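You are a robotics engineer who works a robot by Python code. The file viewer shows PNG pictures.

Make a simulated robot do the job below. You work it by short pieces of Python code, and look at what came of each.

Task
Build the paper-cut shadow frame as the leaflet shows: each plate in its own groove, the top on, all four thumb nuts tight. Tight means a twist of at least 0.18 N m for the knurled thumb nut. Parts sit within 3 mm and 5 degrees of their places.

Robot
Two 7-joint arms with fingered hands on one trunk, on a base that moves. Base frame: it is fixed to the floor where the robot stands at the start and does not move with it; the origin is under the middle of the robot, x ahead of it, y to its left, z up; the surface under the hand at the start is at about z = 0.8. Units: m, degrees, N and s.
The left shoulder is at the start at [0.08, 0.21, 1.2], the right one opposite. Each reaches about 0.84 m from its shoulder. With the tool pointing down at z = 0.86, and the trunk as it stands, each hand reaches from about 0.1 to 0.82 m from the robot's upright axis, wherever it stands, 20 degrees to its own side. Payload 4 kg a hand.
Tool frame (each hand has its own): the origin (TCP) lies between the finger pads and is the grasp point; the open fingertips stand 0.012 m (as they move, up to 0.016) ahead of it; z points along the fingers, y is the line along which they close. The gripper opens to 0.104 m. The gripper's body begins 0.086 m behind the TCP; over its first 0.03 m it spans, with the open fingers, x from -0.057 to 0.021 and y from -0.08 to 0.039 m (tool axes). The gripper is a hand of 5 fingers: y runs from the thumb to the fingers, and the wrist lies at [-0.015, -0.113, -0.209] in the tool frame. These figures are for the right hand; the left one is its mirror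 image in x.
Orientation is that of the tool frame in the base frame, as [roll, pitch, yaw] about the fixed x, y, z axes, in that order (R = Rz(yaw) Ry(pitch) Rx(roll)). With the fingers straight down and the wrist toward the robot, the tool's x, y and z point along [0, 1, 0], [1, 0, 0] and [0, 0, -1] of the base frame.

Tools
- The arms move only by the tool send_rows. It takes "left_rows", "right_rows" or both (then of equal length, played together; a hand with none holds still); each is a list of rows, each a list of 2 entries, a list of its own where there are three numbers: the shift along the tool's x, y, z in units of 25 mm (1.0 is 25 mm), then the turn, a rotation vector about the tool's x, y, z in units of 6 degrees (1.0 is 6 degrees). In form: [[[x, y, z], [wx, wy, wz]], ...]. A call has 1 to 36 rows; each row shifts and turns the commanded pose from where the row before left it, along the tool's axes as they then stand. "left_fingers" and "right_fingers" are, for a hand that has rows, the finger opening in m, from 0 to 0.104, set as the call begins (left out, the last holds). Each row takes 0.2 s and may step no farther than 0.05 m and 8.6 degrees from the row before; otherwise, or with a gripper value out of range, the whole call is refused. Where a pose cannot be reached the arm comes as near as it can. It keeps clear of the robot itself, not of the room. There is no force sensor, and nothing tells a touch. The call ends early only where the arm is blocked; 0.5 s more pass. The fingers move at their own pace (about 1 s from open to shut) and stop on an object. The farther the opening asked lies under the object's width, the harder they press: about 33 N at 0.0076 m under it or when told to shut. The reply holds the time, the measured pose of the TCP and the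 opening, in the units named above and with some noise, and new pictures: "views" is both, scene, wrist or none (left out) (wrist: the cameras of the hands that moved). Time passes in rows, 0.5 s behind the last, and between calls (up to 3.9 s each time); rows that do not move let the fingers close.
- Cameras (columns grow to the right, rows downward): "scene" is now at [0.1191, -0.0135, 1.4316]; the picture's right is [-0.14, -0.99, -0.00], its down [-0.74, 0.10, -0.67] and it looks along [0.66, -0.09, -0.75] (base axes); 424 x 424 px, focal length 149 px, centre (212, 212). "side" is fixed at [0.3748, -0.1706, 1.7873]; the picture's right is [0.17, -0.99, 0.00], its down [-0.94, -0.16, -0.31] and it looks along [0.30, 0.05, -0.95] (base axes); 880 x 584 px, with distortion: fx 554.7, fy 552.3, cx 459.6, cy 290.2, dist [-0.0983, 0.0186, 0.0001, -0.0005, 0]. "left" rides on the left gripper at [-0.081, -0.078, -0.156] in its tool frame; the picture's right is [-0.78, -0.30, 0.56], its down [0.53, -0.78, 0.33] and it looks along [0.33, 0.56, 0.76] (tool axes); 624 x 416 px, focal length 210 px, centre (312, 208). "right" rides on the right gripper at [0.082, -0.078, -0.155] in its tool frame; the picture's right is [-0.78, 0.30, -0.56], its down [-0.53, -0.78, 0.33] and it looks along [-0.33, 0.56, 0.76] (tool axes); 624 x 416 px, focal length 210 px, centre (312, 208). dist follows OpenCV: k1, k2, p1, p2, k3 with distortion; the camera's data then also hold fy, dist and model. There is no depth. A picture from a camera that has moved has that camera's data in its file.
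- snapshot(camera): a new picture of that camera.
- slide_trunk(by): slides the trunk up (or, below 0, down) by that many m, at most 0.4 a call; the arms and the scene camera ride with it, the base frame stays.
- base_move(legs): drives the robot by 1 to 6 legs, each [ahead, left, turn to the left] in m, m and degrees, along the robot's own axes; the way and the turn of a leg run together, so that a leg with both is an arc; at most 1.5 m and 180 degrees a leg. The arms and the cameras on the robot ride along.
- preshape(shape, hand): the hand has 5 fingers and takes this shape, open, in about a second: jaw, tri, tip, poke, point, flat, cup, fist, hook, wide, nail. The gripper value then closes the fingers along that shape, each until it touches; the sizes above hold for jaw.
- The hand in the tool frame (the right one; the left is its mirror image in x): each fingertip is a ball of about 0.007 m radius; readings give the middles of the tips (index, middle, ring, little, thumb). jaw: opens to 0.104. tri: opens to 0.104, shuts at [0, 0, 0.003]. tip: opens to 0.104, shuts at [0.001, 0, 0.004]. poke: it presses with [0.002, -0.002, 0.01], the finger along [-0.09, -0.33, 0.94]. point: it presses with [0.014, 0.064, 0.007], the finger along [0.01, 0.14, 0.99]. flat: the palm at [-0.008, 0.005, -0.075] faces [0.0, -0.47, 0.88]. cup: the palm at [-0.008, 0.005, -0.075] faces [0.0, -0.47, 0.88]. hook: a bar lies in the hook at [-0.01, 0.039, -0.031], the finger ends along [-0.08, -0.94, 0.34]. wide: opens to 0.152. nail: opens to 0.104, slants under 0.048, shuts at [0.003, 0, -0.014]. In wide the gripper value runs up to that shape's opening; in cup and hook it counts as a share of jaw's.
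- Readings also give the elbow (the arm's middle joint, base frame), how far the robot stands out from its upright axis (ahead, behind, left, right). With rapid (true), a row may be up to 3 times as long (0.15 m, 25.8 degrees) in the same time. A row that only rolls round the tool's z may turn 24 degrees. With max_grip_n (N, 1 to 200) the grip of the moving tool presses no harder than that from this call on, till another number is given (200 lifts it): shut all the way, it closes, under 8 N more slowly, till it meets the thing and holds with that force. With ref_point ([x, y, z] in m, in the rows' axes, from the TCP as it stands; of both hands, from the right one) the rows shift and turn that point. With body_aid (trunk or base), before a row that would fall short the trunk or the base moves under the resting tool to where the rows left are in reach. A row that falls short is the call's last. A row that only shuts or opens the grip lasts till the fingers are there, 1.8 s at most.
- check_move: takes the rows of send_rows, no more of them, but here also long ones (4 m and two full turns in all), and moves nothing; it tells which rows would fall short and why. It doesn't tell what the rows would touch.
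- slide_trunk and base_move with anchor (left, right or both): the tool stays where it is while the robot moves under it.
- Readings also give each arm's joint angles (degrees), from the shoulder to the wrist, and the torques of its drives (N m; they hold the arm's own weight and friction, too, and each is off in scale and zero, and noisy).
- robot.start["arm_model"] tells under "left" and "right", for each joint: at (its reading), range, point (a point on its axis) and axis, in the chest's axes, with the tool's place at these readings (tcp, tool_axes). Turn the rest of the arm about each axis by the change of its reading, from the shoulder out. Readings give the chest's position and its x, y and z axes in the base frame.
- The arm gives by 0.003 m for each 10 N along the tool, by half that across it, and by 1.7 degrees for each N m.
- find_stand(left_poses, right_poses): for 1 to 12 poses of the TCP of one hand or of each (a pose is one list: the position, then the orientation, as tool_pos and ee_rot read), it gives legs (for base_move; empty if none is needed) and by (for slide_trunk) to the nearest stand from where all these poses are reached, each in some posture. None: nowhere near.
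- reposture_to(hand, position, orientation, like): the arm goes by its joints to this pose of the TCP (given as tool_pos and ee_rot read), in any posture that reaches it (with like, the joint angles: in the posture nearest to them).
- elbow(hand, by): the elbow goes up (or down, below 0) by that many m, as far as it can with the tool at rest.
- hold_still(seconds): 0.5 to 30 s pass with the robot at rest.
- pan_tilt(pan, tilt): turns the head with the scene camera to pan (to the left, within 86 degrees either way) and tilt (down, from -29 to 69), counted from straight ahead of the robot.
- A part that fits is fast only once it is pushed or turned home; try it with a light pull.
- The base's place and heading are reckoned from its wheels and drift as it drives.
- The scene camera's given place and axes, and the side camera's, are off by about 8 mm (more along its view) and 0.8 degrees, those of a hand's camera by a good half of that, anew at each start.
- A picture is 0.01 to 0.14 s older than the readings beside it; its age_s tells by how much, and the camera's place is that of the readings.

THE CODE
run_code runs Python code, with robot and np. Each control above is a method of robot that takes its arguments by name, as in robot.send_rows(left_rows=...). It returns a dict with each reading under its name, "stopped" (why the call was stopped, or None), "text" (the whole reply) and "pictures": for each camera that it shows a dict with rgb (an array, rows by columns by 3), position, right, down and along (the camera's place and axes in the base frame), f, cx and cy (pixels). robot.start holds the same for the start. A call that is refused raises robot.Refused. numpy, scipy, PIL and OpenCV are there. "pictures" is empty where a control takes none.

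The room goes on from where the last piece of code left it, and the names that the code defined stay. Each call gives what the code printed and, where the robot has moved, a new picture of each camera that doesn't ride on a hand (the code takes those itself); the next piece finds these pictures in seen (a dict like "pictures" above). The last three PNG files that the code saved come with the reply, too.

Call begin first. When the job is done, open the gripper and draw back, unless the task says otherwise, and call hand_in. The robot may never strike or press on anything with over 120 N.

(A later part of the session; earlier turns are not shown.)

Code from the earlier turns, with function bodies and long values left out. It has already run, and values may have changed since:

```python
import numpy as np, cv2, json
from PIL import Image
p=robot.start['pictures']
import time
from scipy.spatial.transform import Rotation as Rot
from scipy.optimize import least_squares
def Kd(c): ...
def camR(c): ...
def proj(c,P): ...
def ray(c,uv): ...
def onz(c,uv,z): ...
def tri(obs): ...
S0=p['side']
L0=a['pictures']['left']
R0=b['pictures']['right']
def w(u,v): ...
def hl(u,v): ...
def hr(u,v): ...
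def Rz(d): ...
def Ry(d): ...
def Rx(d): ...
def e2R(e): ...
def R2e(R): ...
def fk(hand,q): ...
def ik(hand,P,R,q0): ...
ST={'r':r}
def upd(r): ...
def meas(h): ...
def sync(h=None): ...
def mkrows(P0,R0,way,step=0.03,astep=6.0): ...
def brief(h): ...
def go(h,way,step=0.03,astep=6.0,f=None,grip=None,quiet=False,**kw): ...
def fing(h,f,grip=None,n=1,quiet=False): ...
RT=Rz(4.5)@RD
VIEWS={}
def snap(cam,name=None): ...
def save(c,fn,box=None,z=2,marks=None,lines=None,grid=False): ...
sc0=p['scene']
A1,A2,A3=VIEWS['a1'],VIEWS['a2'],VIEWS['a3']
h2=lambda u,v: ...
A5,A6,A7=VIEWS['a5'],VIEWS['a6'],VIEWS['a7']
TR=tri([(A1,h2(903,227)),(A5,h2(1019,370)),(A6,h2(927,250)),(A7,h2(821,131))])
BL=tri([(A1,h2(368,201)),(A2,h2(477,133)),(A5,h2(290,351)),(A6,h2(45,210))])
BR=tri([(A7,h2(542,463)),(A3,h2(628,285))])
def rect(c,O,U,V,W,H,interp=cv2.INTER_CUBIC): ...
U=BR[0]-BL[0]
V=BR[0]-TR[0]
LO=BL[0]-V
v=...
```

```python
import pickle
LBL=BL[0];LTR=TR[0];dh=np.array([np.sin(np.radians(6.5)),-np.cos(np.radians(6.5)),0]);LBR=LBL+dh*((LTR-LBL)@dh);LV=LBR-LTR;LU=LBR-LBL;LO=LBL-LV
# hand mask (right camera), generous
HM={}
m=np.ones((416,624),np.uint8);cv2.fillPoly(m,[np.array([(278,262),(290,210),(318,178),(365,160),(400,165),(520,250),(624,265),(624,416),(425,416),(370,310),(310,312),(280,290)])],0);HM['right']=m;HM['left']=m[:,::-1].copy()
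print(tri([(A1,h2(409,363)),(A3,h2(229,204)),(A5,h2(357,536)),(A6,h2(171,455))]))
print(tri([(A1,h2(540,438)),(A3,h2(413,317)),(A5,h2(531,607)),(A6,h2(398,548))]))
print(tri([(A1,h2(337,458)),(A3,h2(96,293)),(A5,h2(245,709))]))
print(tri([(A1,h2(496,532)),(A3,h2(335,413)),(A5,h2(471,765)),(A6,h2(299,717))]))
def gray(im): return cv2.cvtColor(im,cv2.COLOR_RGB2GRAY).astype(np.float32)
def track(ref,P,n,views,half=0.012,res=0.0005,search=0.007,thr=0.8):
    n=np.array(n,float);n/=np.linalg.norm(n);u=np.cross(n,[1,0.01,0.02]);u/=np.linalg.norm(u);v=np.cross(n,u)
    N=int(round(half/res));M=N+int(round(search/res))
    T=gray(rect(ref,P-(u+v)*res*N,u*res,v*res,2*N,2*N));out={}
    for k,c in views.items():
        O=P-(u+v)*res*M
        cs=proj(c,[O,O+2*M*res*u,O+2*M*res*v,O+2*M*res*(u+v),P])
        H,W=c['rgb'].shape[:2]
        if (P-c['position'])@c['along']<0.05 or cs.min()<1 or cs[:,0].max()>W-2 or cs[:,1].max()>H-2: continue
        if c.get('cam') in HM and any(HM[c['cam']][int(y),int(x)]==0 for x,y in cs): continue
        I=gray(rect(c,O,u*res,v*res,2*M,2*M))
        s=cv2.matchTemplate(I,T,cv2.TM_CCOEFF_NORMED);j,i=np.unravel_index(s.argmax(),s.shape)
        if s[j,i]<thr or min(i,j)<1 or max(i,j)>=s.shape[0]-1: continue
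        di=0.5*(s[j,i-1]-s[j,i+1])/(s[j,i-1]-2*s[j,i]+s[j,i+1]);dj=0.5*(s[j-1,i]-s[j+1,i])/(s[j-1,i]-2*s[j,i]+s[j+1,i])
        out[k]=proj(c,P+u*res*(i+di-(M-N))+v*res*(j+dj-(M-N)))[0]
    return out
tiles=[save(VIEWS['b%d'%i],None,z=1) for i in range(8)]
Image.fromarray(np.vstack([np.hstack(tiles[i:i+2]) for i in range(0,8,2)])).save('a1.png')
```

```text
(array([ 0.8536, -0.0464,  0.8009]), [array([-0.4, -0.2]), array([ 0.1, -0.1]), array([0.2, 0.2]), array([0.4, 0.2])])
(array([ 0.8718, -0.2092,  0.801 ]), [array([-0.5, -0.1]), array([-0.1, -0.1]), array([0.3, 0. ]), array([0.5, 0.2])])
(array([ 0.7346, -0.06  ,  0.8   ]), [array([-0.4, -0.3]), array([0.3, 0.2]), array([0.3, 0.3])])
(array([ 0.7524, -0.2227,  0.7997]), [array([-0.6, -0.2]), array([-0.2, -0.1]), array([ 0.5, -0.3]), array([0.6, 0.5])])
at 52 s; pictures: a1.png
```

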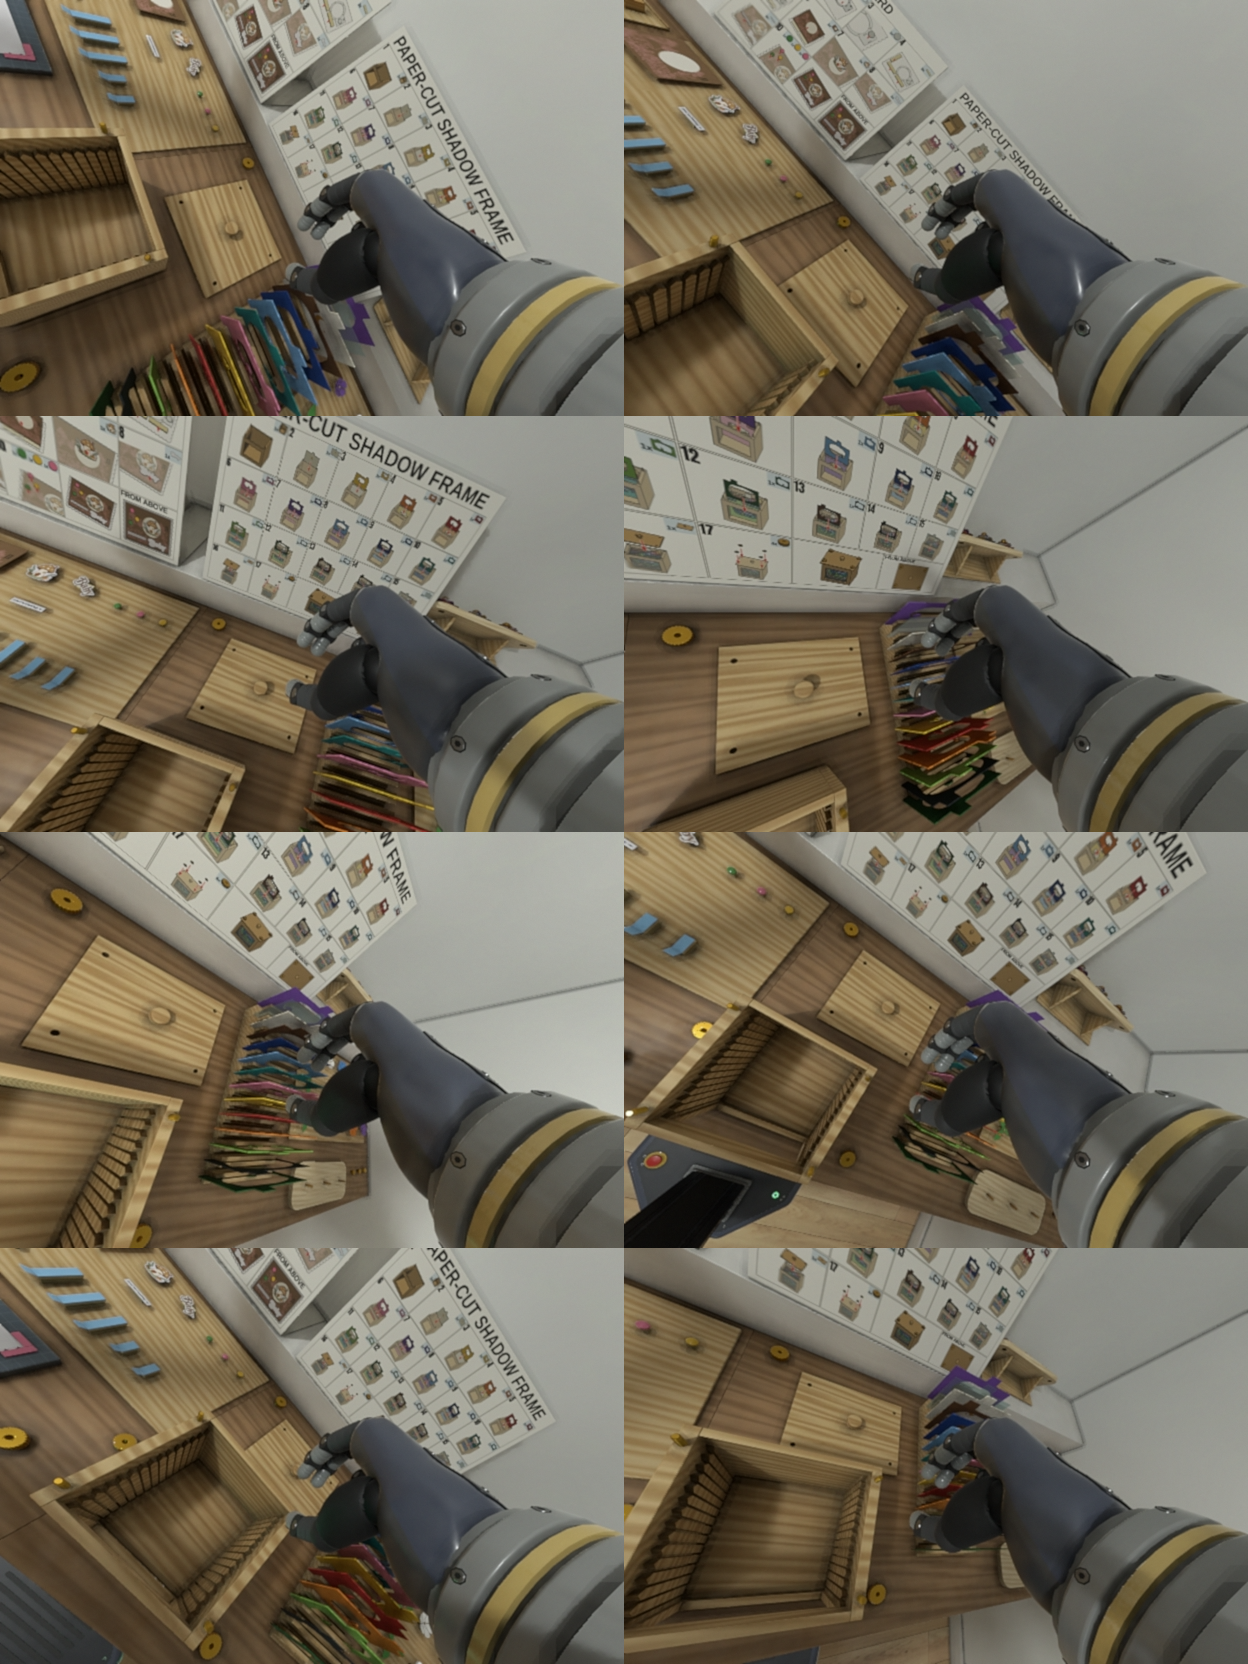

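```python
RV={k:v for k,v in VIEWS.items() if v['cam']=='right'}
tracks=[]
def addtrack(ref,P,n,views,**k):
    t=track(ref,np.array(P,float),n,views,**k)
    if len(t)>=3: tracks.append((np.array(P,float),t))
    return len(t)
for uv in [(357,536),(531,607),(245,709),(471,765)]:
    print(addtrack(A5,onz(A5,h2(*uv),0.8),[0,0,1],RV,half=0.008,search=0.008,thr=0.7),end=' ')
print(addtrack(A5,onz(A5,h2(321,460),0.802),[0,0,1],RV,half=0.016,search=0.008),end=' ')
print(addtrack(A3,onz(A3,h2(63,723),0.802),[0,0,1],RV,half=0.016,search=0.008),end=' ')
print(addtrack(A2,onz(A2,h2(186,402),0.802),[0,0,1],RV,half=0.016,search=0.008),end=' ')
for uv in [(142,206),(202,241),(257,272),(45,133)]:
    print(addtrack(A1,onz(A1,h2(*uv),0.803),[0,0,1],RV,half=0.012,search=0.008),end=' ')
ln=np.cross(LU,LV);ln/=np.linalg.norm(ln)
ref=VIEWS['a4'];im=rect(ref,LO,LU/840,LV/600,840,600)
g=cv2.GaussianBlur(gray(im),(0,0),2)
for x,y in cv2.goodFeaturesToTrack(g,90,0.02,40,blockSize=11).reshape(-1,2):
    P=LO+LU*x/840+LV*y/600; uv=proj(ref,P)[0]
    if uv.min()<15 or HM['right'][int(uv[1]),int(uv[0])]==0: continue
    addtrack(ref,P,ln,RV,half=0.016,search=0.01,thr=0.8)
print(len(tracks))
def nominal(c):
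    return c['R'].T@(c['position']-c['P']), camR(c)@c['R']   # cam pos in tool, Rcam<-tool
NOM={'right':(np.mean([nominal(c)[0] for c in RV.values()],0),Rot.from_matrix([nominal(c)[1] for c in RV.values()]).mean().as_matrix())}
print(NOM, np.std([nominal(c)[0] for c in RV.values()],0))
def BA(views,tracks,hand,sp=0.0004,sr=0.06,fixpts=None):
    keys=list(views);nk=len(keys);t0,Rc0=NOM[hand]
    # tool pose as implied by camera data (finer rounding)
    TP={k:(views[k].get('pos0',views[k]['position']),views[k].get('R0',camR(views[k]))) for k in keys}
    oi=np.array([(i,keys.index(k)) for i,(P,t) in enumerate(tracks) for k in t]);uv=np.array([t[k] for P,t in tracks for k in t])
    Cp=np.array([TP[k][0] for k in keys]);CR=np.array([TP[k][1] for k in keys])
    def res(x):
        dt,dr=x[:3],x[3:6];pv=x[7:7+6*nk].reshape(nk,6);X=x[7+6*nk:].reshape(-1,3)
        Q=np.einsum('nij,nj->ni',CR[oi[:,1]],X[oi[:,0]]-Cp[oi[:,1]])-dt-pv[oi[:,1],:3]
        Q=(Rot.from_rotvec(dr)*Rot.from_rotvec(pv[oi[:,1],3:])).apply(Q)
        f=210.4*(1+x[6])
        e=np.c_[f*Q[:,0]/Q[:,2]+312,f*Q[:,1]/Q[:,2]+208]-uv
        return np.r_[e.ravel()/0.2,(pv[:,:3]/sp).ravel(),(np.degrees(pv[:,3:])/sr).ravel(),dt/0.006,np.degrees(dr)/0.6,x[6]/0.002]
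    x0=np.r_[np.zeros(7+6*nk),np.array([P for P,t in tracks]).ravel()]
    s=least_squares(res,x0,loss='soft_l1',x_scale=0.001,max_nfev=40)
    e=s.fun[:2*len(uv)]*0.2
    cov=np.linalg.inv(s.jac.T@s.jac)
    print('rms px',e.std(),np.median(abs(e)),'dt mm',s.x[:3]*1000,'dr deg',np.degrees(s.x[3:6]),'f',s.x[6],'sd',np.sqrt(np.diag(cov))[:3]*1000,np.degrees(np.sqrt(np.diag(cov))[3:6]))
    pv=s.x[7:7+6*nk].reshape(nk,6);print('pose dev',pv[:,:3].std(0)*1000,np.degrees(pv[:,3:].std(0)))
    return s.x[:3],s.x[3:6],dict(zip(keys,pv)),s.x[7+6*nk:].reshape(-1,3)
t=time.time();dt,dr,pv,X=BA(RV,tracks,'right');print(time.time()-t);print(X[:11])
```

```text
14 11 11 12 14 3 1 7 8 9 5 83
{'right': (array([ 0.0822, -0.0782, -0.1549]), array([[-0.7757,  0.2965, -0.5572],
       [-0.5354, -0.7765,  0.3323],
       [-0.3341,  0.5561,  0.761 ]]))} [0.0009 0.0006 0.0008]
rms px 0.047011460906065956 0.021698591919872 dt mm [ 5.9586 -2.1725 -0.8559] dr deg [0.1751 0.2218 0.3513] f -0.00032074742738132426 sd [0.6788 0.5514 0.8832] [0.068  0.0647 0.0656]
pose dev [0.4092 0.4157 0.4091] [0.0328 0.0298 0.0444]
6.92513370513916
[[ 0.8541 -0.049   0.8054]
 [ 0.8729 -0.2117  0.8052]
 [ 0.7353 -0.0633  0.8054]
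 [ 0.7532 -0.2256  0.8051]
 [ 0.8879  0.009   0.8127]
 [ 0.5364 -0.2452  0.8138]
 [ 0.8258  0.1873  0.8122]
 [ 0.8328  0.1444  0.8082]
 [ 0.8359  0.0962  0.8148]
 [ 0.8282  0.2607  0.8165]
 [ 1.0826 -0.0835  1.1463]]
at 52 s; pictures: none, as the robot has not moved
```

```python
dt,dr,pv,X=BA(RV,tracks,'right',sp=0.001,sr=0.1);print(X[:6])
t0,Rc0=NOM['right']
RV2={k:dict(v,pos0=v['P']+v['R']@t0,R0=Rc0@v['R'].T) for k,v in RV.items()}
dt2,dr2,pv2,X2=BA(RV2,tracks,'right',sp=0.001,sr=0.1);print(X2[:6])
for k,c in RV.items():
    print(k,np.round((c['position']-RV2[k]['pos0'])*1000,1),np.round(camR(c).T@pv[k][:3]*1000,1),np.round(camR(c).T@pv2[k][:3]*1000,1),np.round(np.degrees(Rot.from_matrix(camR(c).T@RV2[k]['R0']).as_rotvec()),2))
```

```text
rms px 0.04468946979114657 0.019790073012870835 dt mm [ 5.6968 -2.0274 -0.7452] dr deg [0.1645 0.2179 0.3274] f -0.00026348610735828985 sd [1.3413 1.0651 1.5096] [0.1059 0.0973 0.1057]
pose dev [0.5139 0.5031 0.4356] [0.0268 0.0343 0.0461]
[[ 0.8542 -0.0488  0.805 ]
 [ 0.8729 -0.2116  0.8048]
 [ 0.7352 -0.0631  0.8051]
 [ 0.7531 -0.2254  0.8047]
 [ 0.888   0.0092  0.8123]
 [ 0.5363 -0.245   0.8129]]
rms px 0.04550469606716461 0.020927441451476625 dt mm [ 6.8257 -2.0316 -2.9664] dr deg [0.1823 0.1163 0.3141] f -0.0006977415103813177 sd [1.365  1.0196 1.4937] [0.1054 0.0961 0.1084]
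pose dev [0.3617 0.4221 0.418 ] [0.0573 0.0431 0.0523]
[[ 0.8539 -0.0496  0.8066]
 [ 0.8726 -0.2127  0.8066]
 [ 0.7348 -0.0638  0.8067]
 [ 0.7526 -0.2265  0.8063]
 [ 0.8878  0.0085  0.8139]
 [ 0.5351 -0.2459  0.8144]]
a1 [-0.3 -0.7  0.1] [ 0.8  0.5 -0.3] [ 0.4 -0.2 -0.2] [ 0.07  0.06 -0.08]
a2 [ 0.2 -0.9  0.3] [-0.5  0.5 -0.5] [-0.4 -0.1 -0.2] [ 0.02 -0.1  -0.04]
a3 [-0.9 -0.2 -0.3] [1.  0.7 0.5] [-0.1  0.3  0.5] [0.06 0.06 0.01]
a4 [0.1 0.8 1.2] [ 0.6 -0.7 -0.6] [ 0.6 -0.2  0.5] [-0.06  0.07 -0.13]
a5 [-0.2  0.8 -0.1] [ 0.5 -0.1 -0.1] [ 0.5  0.5 -0.2] [-0.07  0.1  -0.08]
a6 [-1.3  0.5 -0.2] [ 0.4  0.  -0.1] [-0.8  0.1 -0.1] [-0.12  0.08 -0.06]
a7 [0.8 0.9 0.5] [-0.6  0.3  0.3] [-0.   0.7  1. ] [-0.09  0.08  0.06]
b0 [-0.  -1.1 -1.4] [0.2 0.2 0.2] [ 0.  -0.1 -0.6] [ 0.13 -0.13  0.02]
b1 [0.2 0.1 0.5] [-0.1 -0.3  0.2] [0.1 0.3 0.4] [-0.03  0.07  0.05]
b2 [ 0.1 -1.4 -2.3] [-0.2 -0.1  0.7] [-0.  -0.5 -1. ] [ 0.13 -0.1   0.01]
b3 [ 0.8  0.8 -0.9] [-0.5 -0.3  0.8] [ 0.3 -0.1 -0. ] [0.03 0.02 0.05]
b4 [0.5 1.  0.2] [-0.7  0.1 -0.5] [-0.   0.2 -0.1] [ 0.03 -0.15  0.08]
b5 [0.9 0.1 0.3] [ 0.1 -1.2  0.4] [ 0.1 -1.   0.5] [0.04 0.04 0.11]
b6 [ 0.5 -0.3  0.4] [-0.5  0.  -0.2] [-0.3  0.1 -0. ] [ 0.05 -0.07 -0.01]
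b7 [ 0.2 -0.2  0.6] [-0.   0.4 -0.5] [-0.1 -0.1 -0.2] [-0.07  0.06  0.03]
at 52 s; pictures: none, as the robot has not moved
```

```python
NOM['left']=(np.array([-0.0822,-0.0782,-0.1549]),None)
c=L0;Rl=e2R(robot.start['left_ee_rot']);print(Rl.T@(c['position']-robot.start['left_tool_pos']),camR(c)@Rl)
NOM['left']=(np.array([-0.0815,-0.078,-0.1555]),camR(c)@Rl)
CAL={'right':(np.zeros(3),np.zeros(3)),'left':(np.zeros(3),np.zeros(3))}
def prep(c):
    h=c['cam'];t0,Rc0=NOM[h]
    if 'raw' not in c: c['raw']=(np.array(c['position']),camR(c))
    pr,Rr=c['raw']
    c['pos0']=(pr+c['P']+c['R']@t0)/2
    c['R0']=Rot.from_matrix([Rr,Rr,Rc0@c['R'].T]).mean().as_matrix()
    c['Rt']=c['R0'].T@Rc0; c['Pt']=c['pos0']-c['Rt']@t0   # best estimate of the tool pose
def applycal(c,pv=np.zeros(6)):
    dt,dr=CAL[c['cam']]
    c['position']=c['pos0']+c['R0'].T@(dt+pv[:3])
    R=(Rot.from_rotvec(dr)*Rot.from_rotvec(pv[3:])).as_matrix()@c['R0']
    c['right'],c['down'],c['along']=R
for c in RV.values(): prep(c)
dt,dr,pv,X=BA(RV,tracks,'right',sp=0.00033,sr=0.035);print(X[:6])
CAL['right']=(dt,dr)
for k,c in RV.items(): applycal(c,pv[k])
XR=X.copy()
def snap(cam,name=None):
    r=robot.snapshot(camera=cam); c=dict(r['pictures'][cam]); c['cam']=cam
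    if cam in('left','right'):
        c['P'],c['R']=meas(cam); c['tips']=np.array(ST['r'][cam+'_fingertips']); prep(c); applycal(c)
    if name: VIEWS[name]=c
    return c
c=A1;tips=c['Pt']+c['tips']@c['Rt'].T
A=save(c,None,(270,190,350,300),z=8,marks=proj(c,tips[[0,1,4]]))
for T in tips[[0,1,4]]:
    uv=proj(c,T)[0];cv2.circle(A,(int((uv[0]-270)*8),int((uv[1]-190)*8)),int(0.007/np.linalg.norm(T-c['position'])*210*8),(255,0,255),1)
Image.fromarray(A).save('a1.png')
B=[VIEWS['b%d'%i] for i in range(8)]
print('inner back-left top corner',tri([(A1,h2(168,445)),(A2,h2(354,314))]))
print('outer front-left top corner',tri([(A2,h2(75,537)),(B[6],(31,1497-1248))]))
def top(c,z,x0=0.51,x1=0.71,y0=-0.22,y1=0.02,res=0.00025):
    return rect(c,np.array([x1,y1,z]),np.array([0,-res,0]),np.array([-res,0,0]),int((y1-y0)/res),int((x1-x0)/res))
Image.fromarray(np.vstack([np.hstack([top(A2,0.93),top(B[6],0.93)]),np.hstack([top(B[7],0.93),top(B[5],0.93)])])).save('a2.png')
```

```text
[-0.0823 -0.0779 -0.1547] [[-0.7774 -0.294   0.5561]
 [ 0.5336 -0.7763  0.3355]
 [ 0.333   0.5576  0.7604]]
rms px 0.04799494771267904 0.022395979835309276 dt mm [ 6.5579 -2.1713 -2.0341] dr deg [0.1723 0.179  0.309 ] f -0.00048172575100021353 sd [0.5634 0.4545 0.6928] [0.0493 0.0491 0.0499]
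pose dev [0.3139 0.2957 0.2831] [0.0174 0.0232 0.0338]
[[ 0.8542 -0.0492  0.8061]
 [ 0.8729 -0.2122  0.8059]
 [ 0.7352 -0.0634  0.8061]
 [ 0.753  -0.226   0.8057]
 [ 0.8881  0.0089  0.8134]
 [ 0.5358 -0.2455  0.8141]]
inner back-left top corner (array([ 0.6678, -0.0125,  0.933 ]), [array([-0.6, -0.4]), array([0.5, 0.5])])
outer front-left top corner (array([ 0.5201, -0.0139,  0.939 ]), [array([0.7, 0.5]), array([-0.4, -0.7])])
at 52 s; pictures: a1.png, a2.png
```

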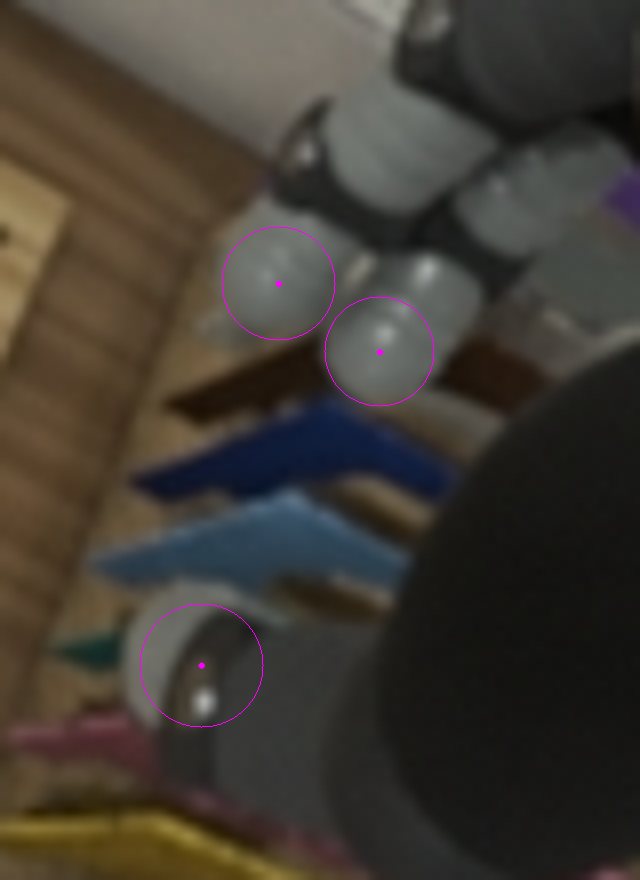

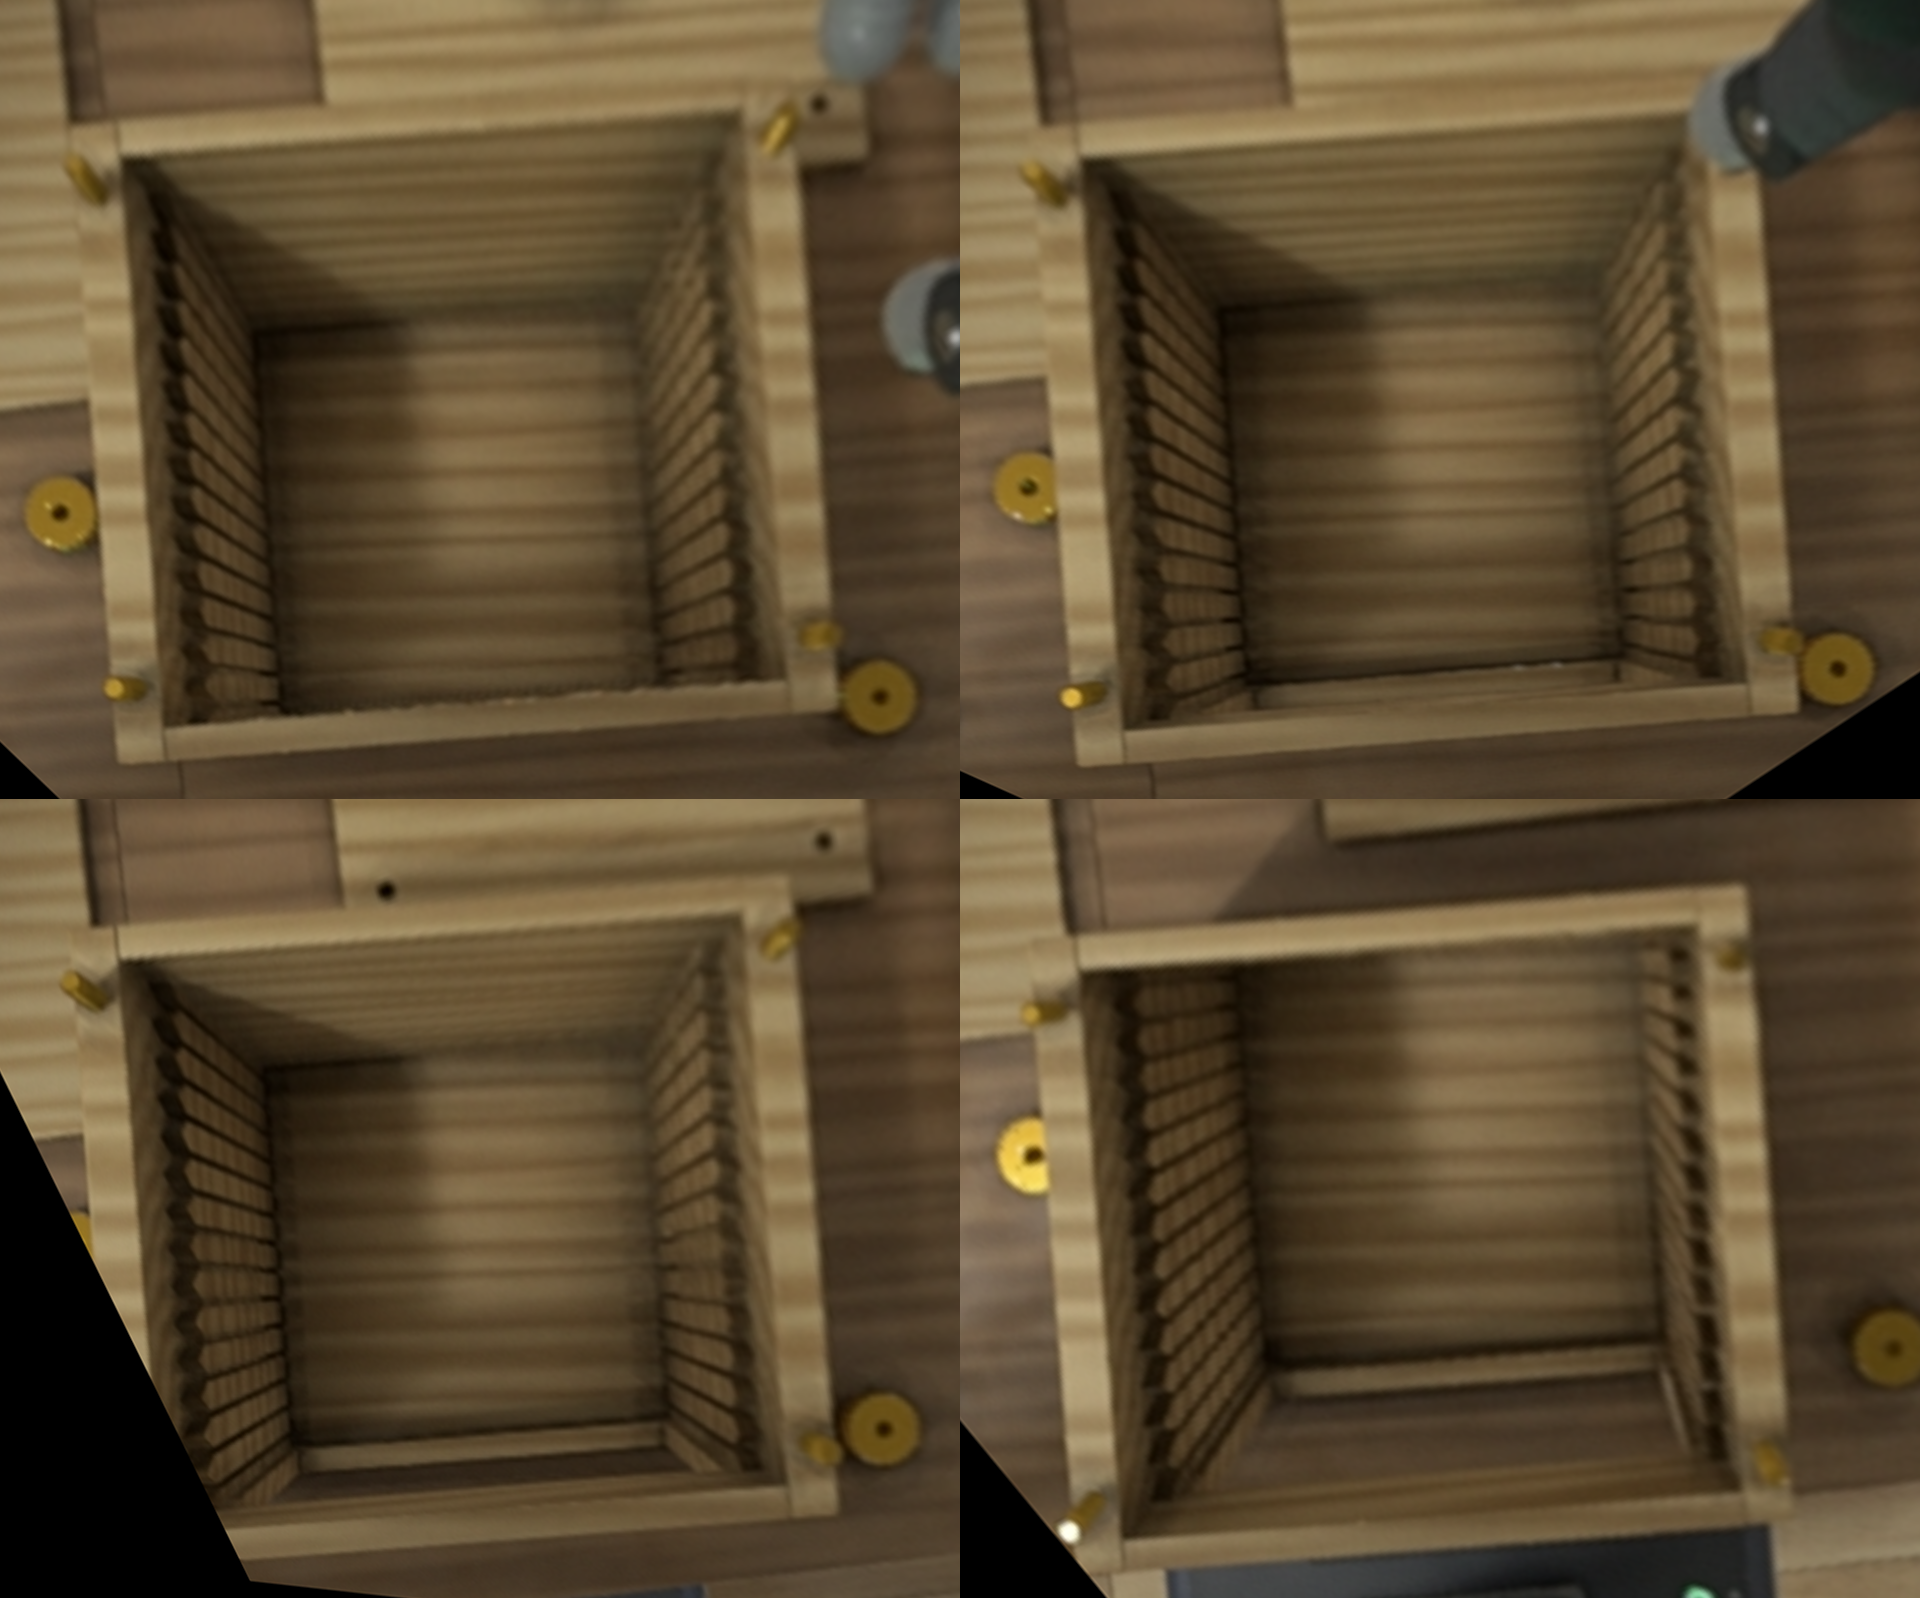

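```python
def tp(c,u,v,z=0.93): return (c,proj(c,[0.71-v*0.00025,0.02-u*0.00025,z])[0])
iBL=tri([tp(A2,124,156),tp(B[6],123,159),tp(B[7],120,161),tp(B[5],119,171)]);print(iBL)
iBR=tri([tp(A2,741,112),tp(B[7],742,112),tp(B[5],738,125)]);print(iBR)
iFL=tri([tp(A2,163,729),tp(B[6],165,732),tp(B[5],162,741)]);print(iFL)
iFR=tri([tp(A2,786,680),tp(B[6],787,683),tp(B[7],789,686),tp(B[5],783,692)]);print(iFR)
from scipy.ndimage import map_coordinates
def edgepts(c,P0,P1,n=12,rng=2.0,mode='edge',minq=4):
    """subpixel edge points near the projected segment"""
    if 'f32' not in c: c['f32']=c['rgb'].astype(np.float32)
    im=c['f32'];H,W=im.shape[:2];out=[]
    Ps=np.array([P0+(P1-P0)*s for s in (np.arange(n)+.5)/n])
    if ((Ps-c['position'])@c['along']).min()<0.03: return out
    uv=proj(c,Ps);uv2=proj(c,Ps+(P1-P0)*0.01)
    ts=np.arange(-rng-1,rng+1.01,0.25)
    for i in range(n):
        a=uv[i];d=uv2[i]-a;d/=np.linalg.norm(d);nr=np.array([-d[1],d[0]])
        if a.min()<5 or a[0]>W-5 or a[1]>H-5: continue
        if c.get('cam') in HM and HM[c['cam']][int(a[1]),int(a[0])]==0: continue
        G=a[None,None]+ts[:,None,None]*nr+np.array([-1.5,-.5,.5,1.5])[None,:,None]*d-0.5
        x0,y0=np.maximum(np.floor(a-12).astype(int),0);sub=im[y0:y0+25,x0:x0+25]
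        pr=np.stack([map_coordinates(sub[...,k],[G[...,1]-y0,G[...,0]-x0],order=3,mode='nearest').mean(1) for k in range(3)],1)
        g=np.linalg.norm(pr[4:]-pr[:-4],axis=1);tt=ts[2:-2]
        j=g.argmax()
        if j==0 or j==len(g)-1 or g[j]<minq: continue
        s=tt[j]+0.25*0.5*(g[j-1]-g[j+1])/(g[j-1]-2*g[j]+g[j+1])
        out.append(((i+.5)/n,a+s*nr,nr,g[j]))
    return out
def edgefit(model,x0,views,prior=None,rngs=(2.5,1.5,1.2),n=12,verbose=True,sel=None):
    x=np.array(x0,float)
    for rng in rngs:
        segs=model(x);obs=[]
        for vi,c in enumerate(views):
            o=[(si,)+e for si,(P0,P1) in enumerate(segs) if (sel is None or sel(vi,si)) for e in edgepts(c,P0,P1,n,rng)]
            if o: obs.append((c,np.array([e[0] for e in o]),np.array([e[1] for e in o]),np.array([e[2] for e in o]),np.array([e[3] for e in o])))
        def res(x):
            S=np.array(model(x));r=[]
            for c,si,s,uv,nr in obs:
                P=S[si,0]+(S[si,1]-S[si,0])*s[:,None]
                r.append(((proj(c,P)-uv)*nr).sum(1)/0.25)
            if prior is not None: r.append((x-np.array(x0))/np.array(prior)*3)
            return np.concatenate(r)
        s=least_squares(res,x,loss='cauchy',x_scale='jac');x=s.x
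    if verbose: print('n',len(s.fun),'med px',np.median(abs(s.fun))*0.25)
    return x
def rim(x):
    cx,cy,z,yaw,a,b,ta,tb=x;R=Rz(yaw);C=np.array([cx,cy,z]);f=lambda u,v:C+R@np.array([u,v,0])
    k=0.8
    return [(f(a,-b*k),f(a,b*k)),(f(-a,-b*k),f(-a,b*k)),(f(-a*.6,b),f(a*.6,b)),(f(-a*.6,-b),f(a*.6,-b)),
            (f(a+ta,-b*k),f(a+ta,b*k)),(f(-a-ta,-b*k),f(-a-ta,b*k)),(f(-a*.6,b+tb),f(a*.6,b+tb)),(f(-a*.6,-b-tb),f(a*.6,-b-tb))]
C=(iBL[0]+iBR[0]+iFL[0]+iFR[0])/4
FV=[A1,A2,B[0],B[1],B[2],B[4],B[5],B[6],B[7]]
FX=edgefit(rim,[*C,4.4,0.071,0.077,0.008,0.012],FV);print(FX)
FC=FX[:3].copy();FR=Rz(FX[3])
def wall(c,side,off=0.004,res=0.0002):
    O=FC+FR@np.array([0.085,side*(FX[5]-off),0.01])
    return rect(c,O,FR@np.array([-res,0,0]),np.array([0,0,-res]),850,720)
Image.fromarray(np.vstack([np.hstack([wall(B[7],1),wall(B[4],1)]),np.hstack([wall(B[6],-1),wall(A2,-1)])])).save('a1.png')
```

```text
(array([ 0.6673, -0.0129,  0.9372]), [array([-0.3, -0.2]), array([ 0. , -0.3]), array([0.3, 0.3]), array([0.4, 0.3])])
(array([ 0.6788, -0.1637,  0.9367]), [array([ 0.3, -0.2]), array([-0.3,  0.5]), array([ 0.1, -0.1])])
(array([ 0.5279, -0.0229,  0.9367]), [array([0.2, 0.2]), array([-0.2, -0.5]), array([0.2, 0.1])])
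(array([ 0.5399, -0.1748,  0.9367]), [array([0.2, 0.2]), array([ 0.2, -0. ]), array([-0.5, -0. ]), array([0. , 0.1])])
n 607 med px 0.14683251402166114
[ 0.6037 -0.0935  0.9376  4.4126  0.0698  0.0759  0.0081  0.0118]
at 52 s; pictures: a1.png
```

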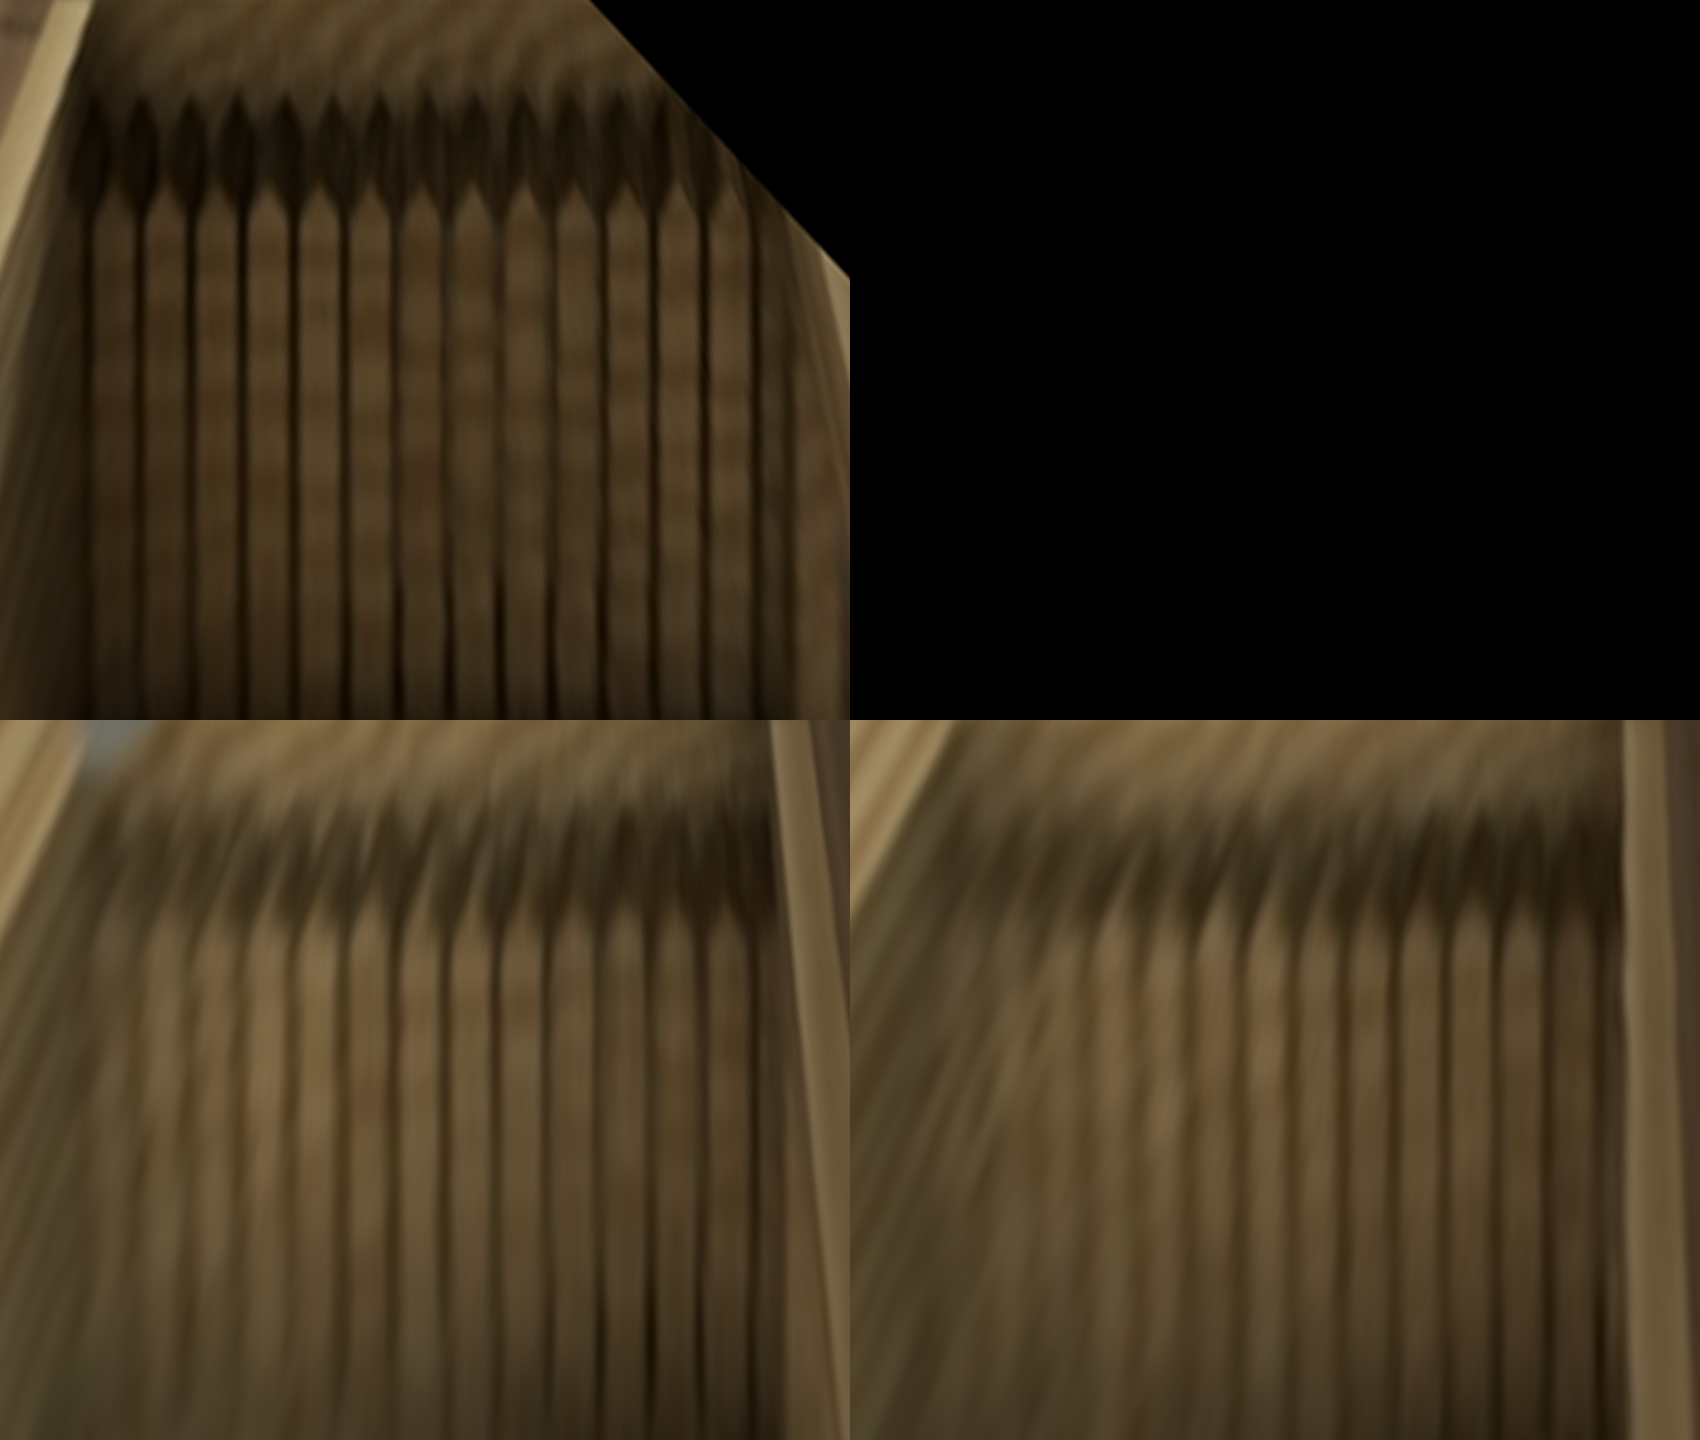

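```python
print('purple TL',tri([(A3,h2(529,230)),(A7,h2(397,423)),(A6,h2(533,514))]))
print('purple TR',tri([(A3,h2(670,338)),(A7,h2(597,530))]))
print('yellow TL',tri([(A3,h2(386,437)),(A1,h2(569,584))]))
go('right',[((0.62,-0.36,1.03),Rz(-25)@RT)]);v=snap('right','c0');save(v,'a1.png')
go('right',[((0.66,-0.47,1.03),RT)]);v=snap('right','c1');save(v,'a2.png')
go('right',[((0.78,-0.47,1.03),Rz(10)@RT)]);v=snap('right','c2');save(v,'a3.png')
go('right',[((0.88,-0.45,1.03),Rz(10)@RT)]);v=snap('right','c3')
go('right',[((0.80,-0.33,1.03),RT)]);v=snap('right','c4')
```

```text
purple TL (array([ 0.9082, -0.2588,  0.9606]), [array([-0.7,  0.4]), array([-1. , -0.3]), array([ 1.7, -0.3])])
purple TR (array([ 0.9218, -0.4043,  0.9647]), [array([-0.8, -0.3]), array([1.1, 0.4])])
yellow TL (array([ 0.7236, -0.2795,  0.9167]), [array([-1.6,  1.5]), array([ 0.9, -1.3])])
right t=54.5 P=[ 0.6181 -0.3597  1.0308] e=[179.9, 0.1, 69.6] err(mm)=[-1.9  0.3  0.8] [-0.1 -0.1  0.1] w=0.028 q=[100.4, 56.3, -112.1, 124.7, 19.3, -72.7, 58.9] chest z=1.37
right t=56.1 P=[ 0.6579 -0.4675  1.0293] e=[179.9, 0.1, 94.3] err(mm)=[-2.1  2.5 -0.7] [-0.1 -0.1 -0.2] w=0.028 q=[99.3, 82.1, -112.5, 101.2, 70.3, -33.0, 10.7] chest z=1.3718
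right t=57.5 P=[ 0.7781 -0.4713  1.0311] e=[179.9, -0.3, 104.4] err(mm)=[-1.9 -1.3  1.1] [ 0.3 -0.  -0.1] w=0.028 q=[77.3, 78.8, -102.9, 73.9, 93.4, -38.5, -17.2] chest z=1.3719
right t=58.8 P=[ 0.8805 -0.4501  1.0315] e=[-179.7, 0.0, 104.5] err(mm)=[ 0.5 -0.1  1.5] [-0.1  0.3 -0. ] w=0.028 q=[56.7, 77.7, -96.2, 50.0, 97.9, -42.3, -22.4] chest z=1.3664
right t=60.3 P=[ 0.8027 -0.331   1.0296] e=[179.8, 0.2, 94.6] err(mm)=[ 2.7 -1.  -0.4] [-0.2 -0.2  0.1] w=0.028 q=[60.6, 84.3, -111.1, 87.4, 56.5, -38.6, 46.4] chest z=1.3693
at 60 s; pictures: scene, side, a1.png, a2.png, a3.png
```

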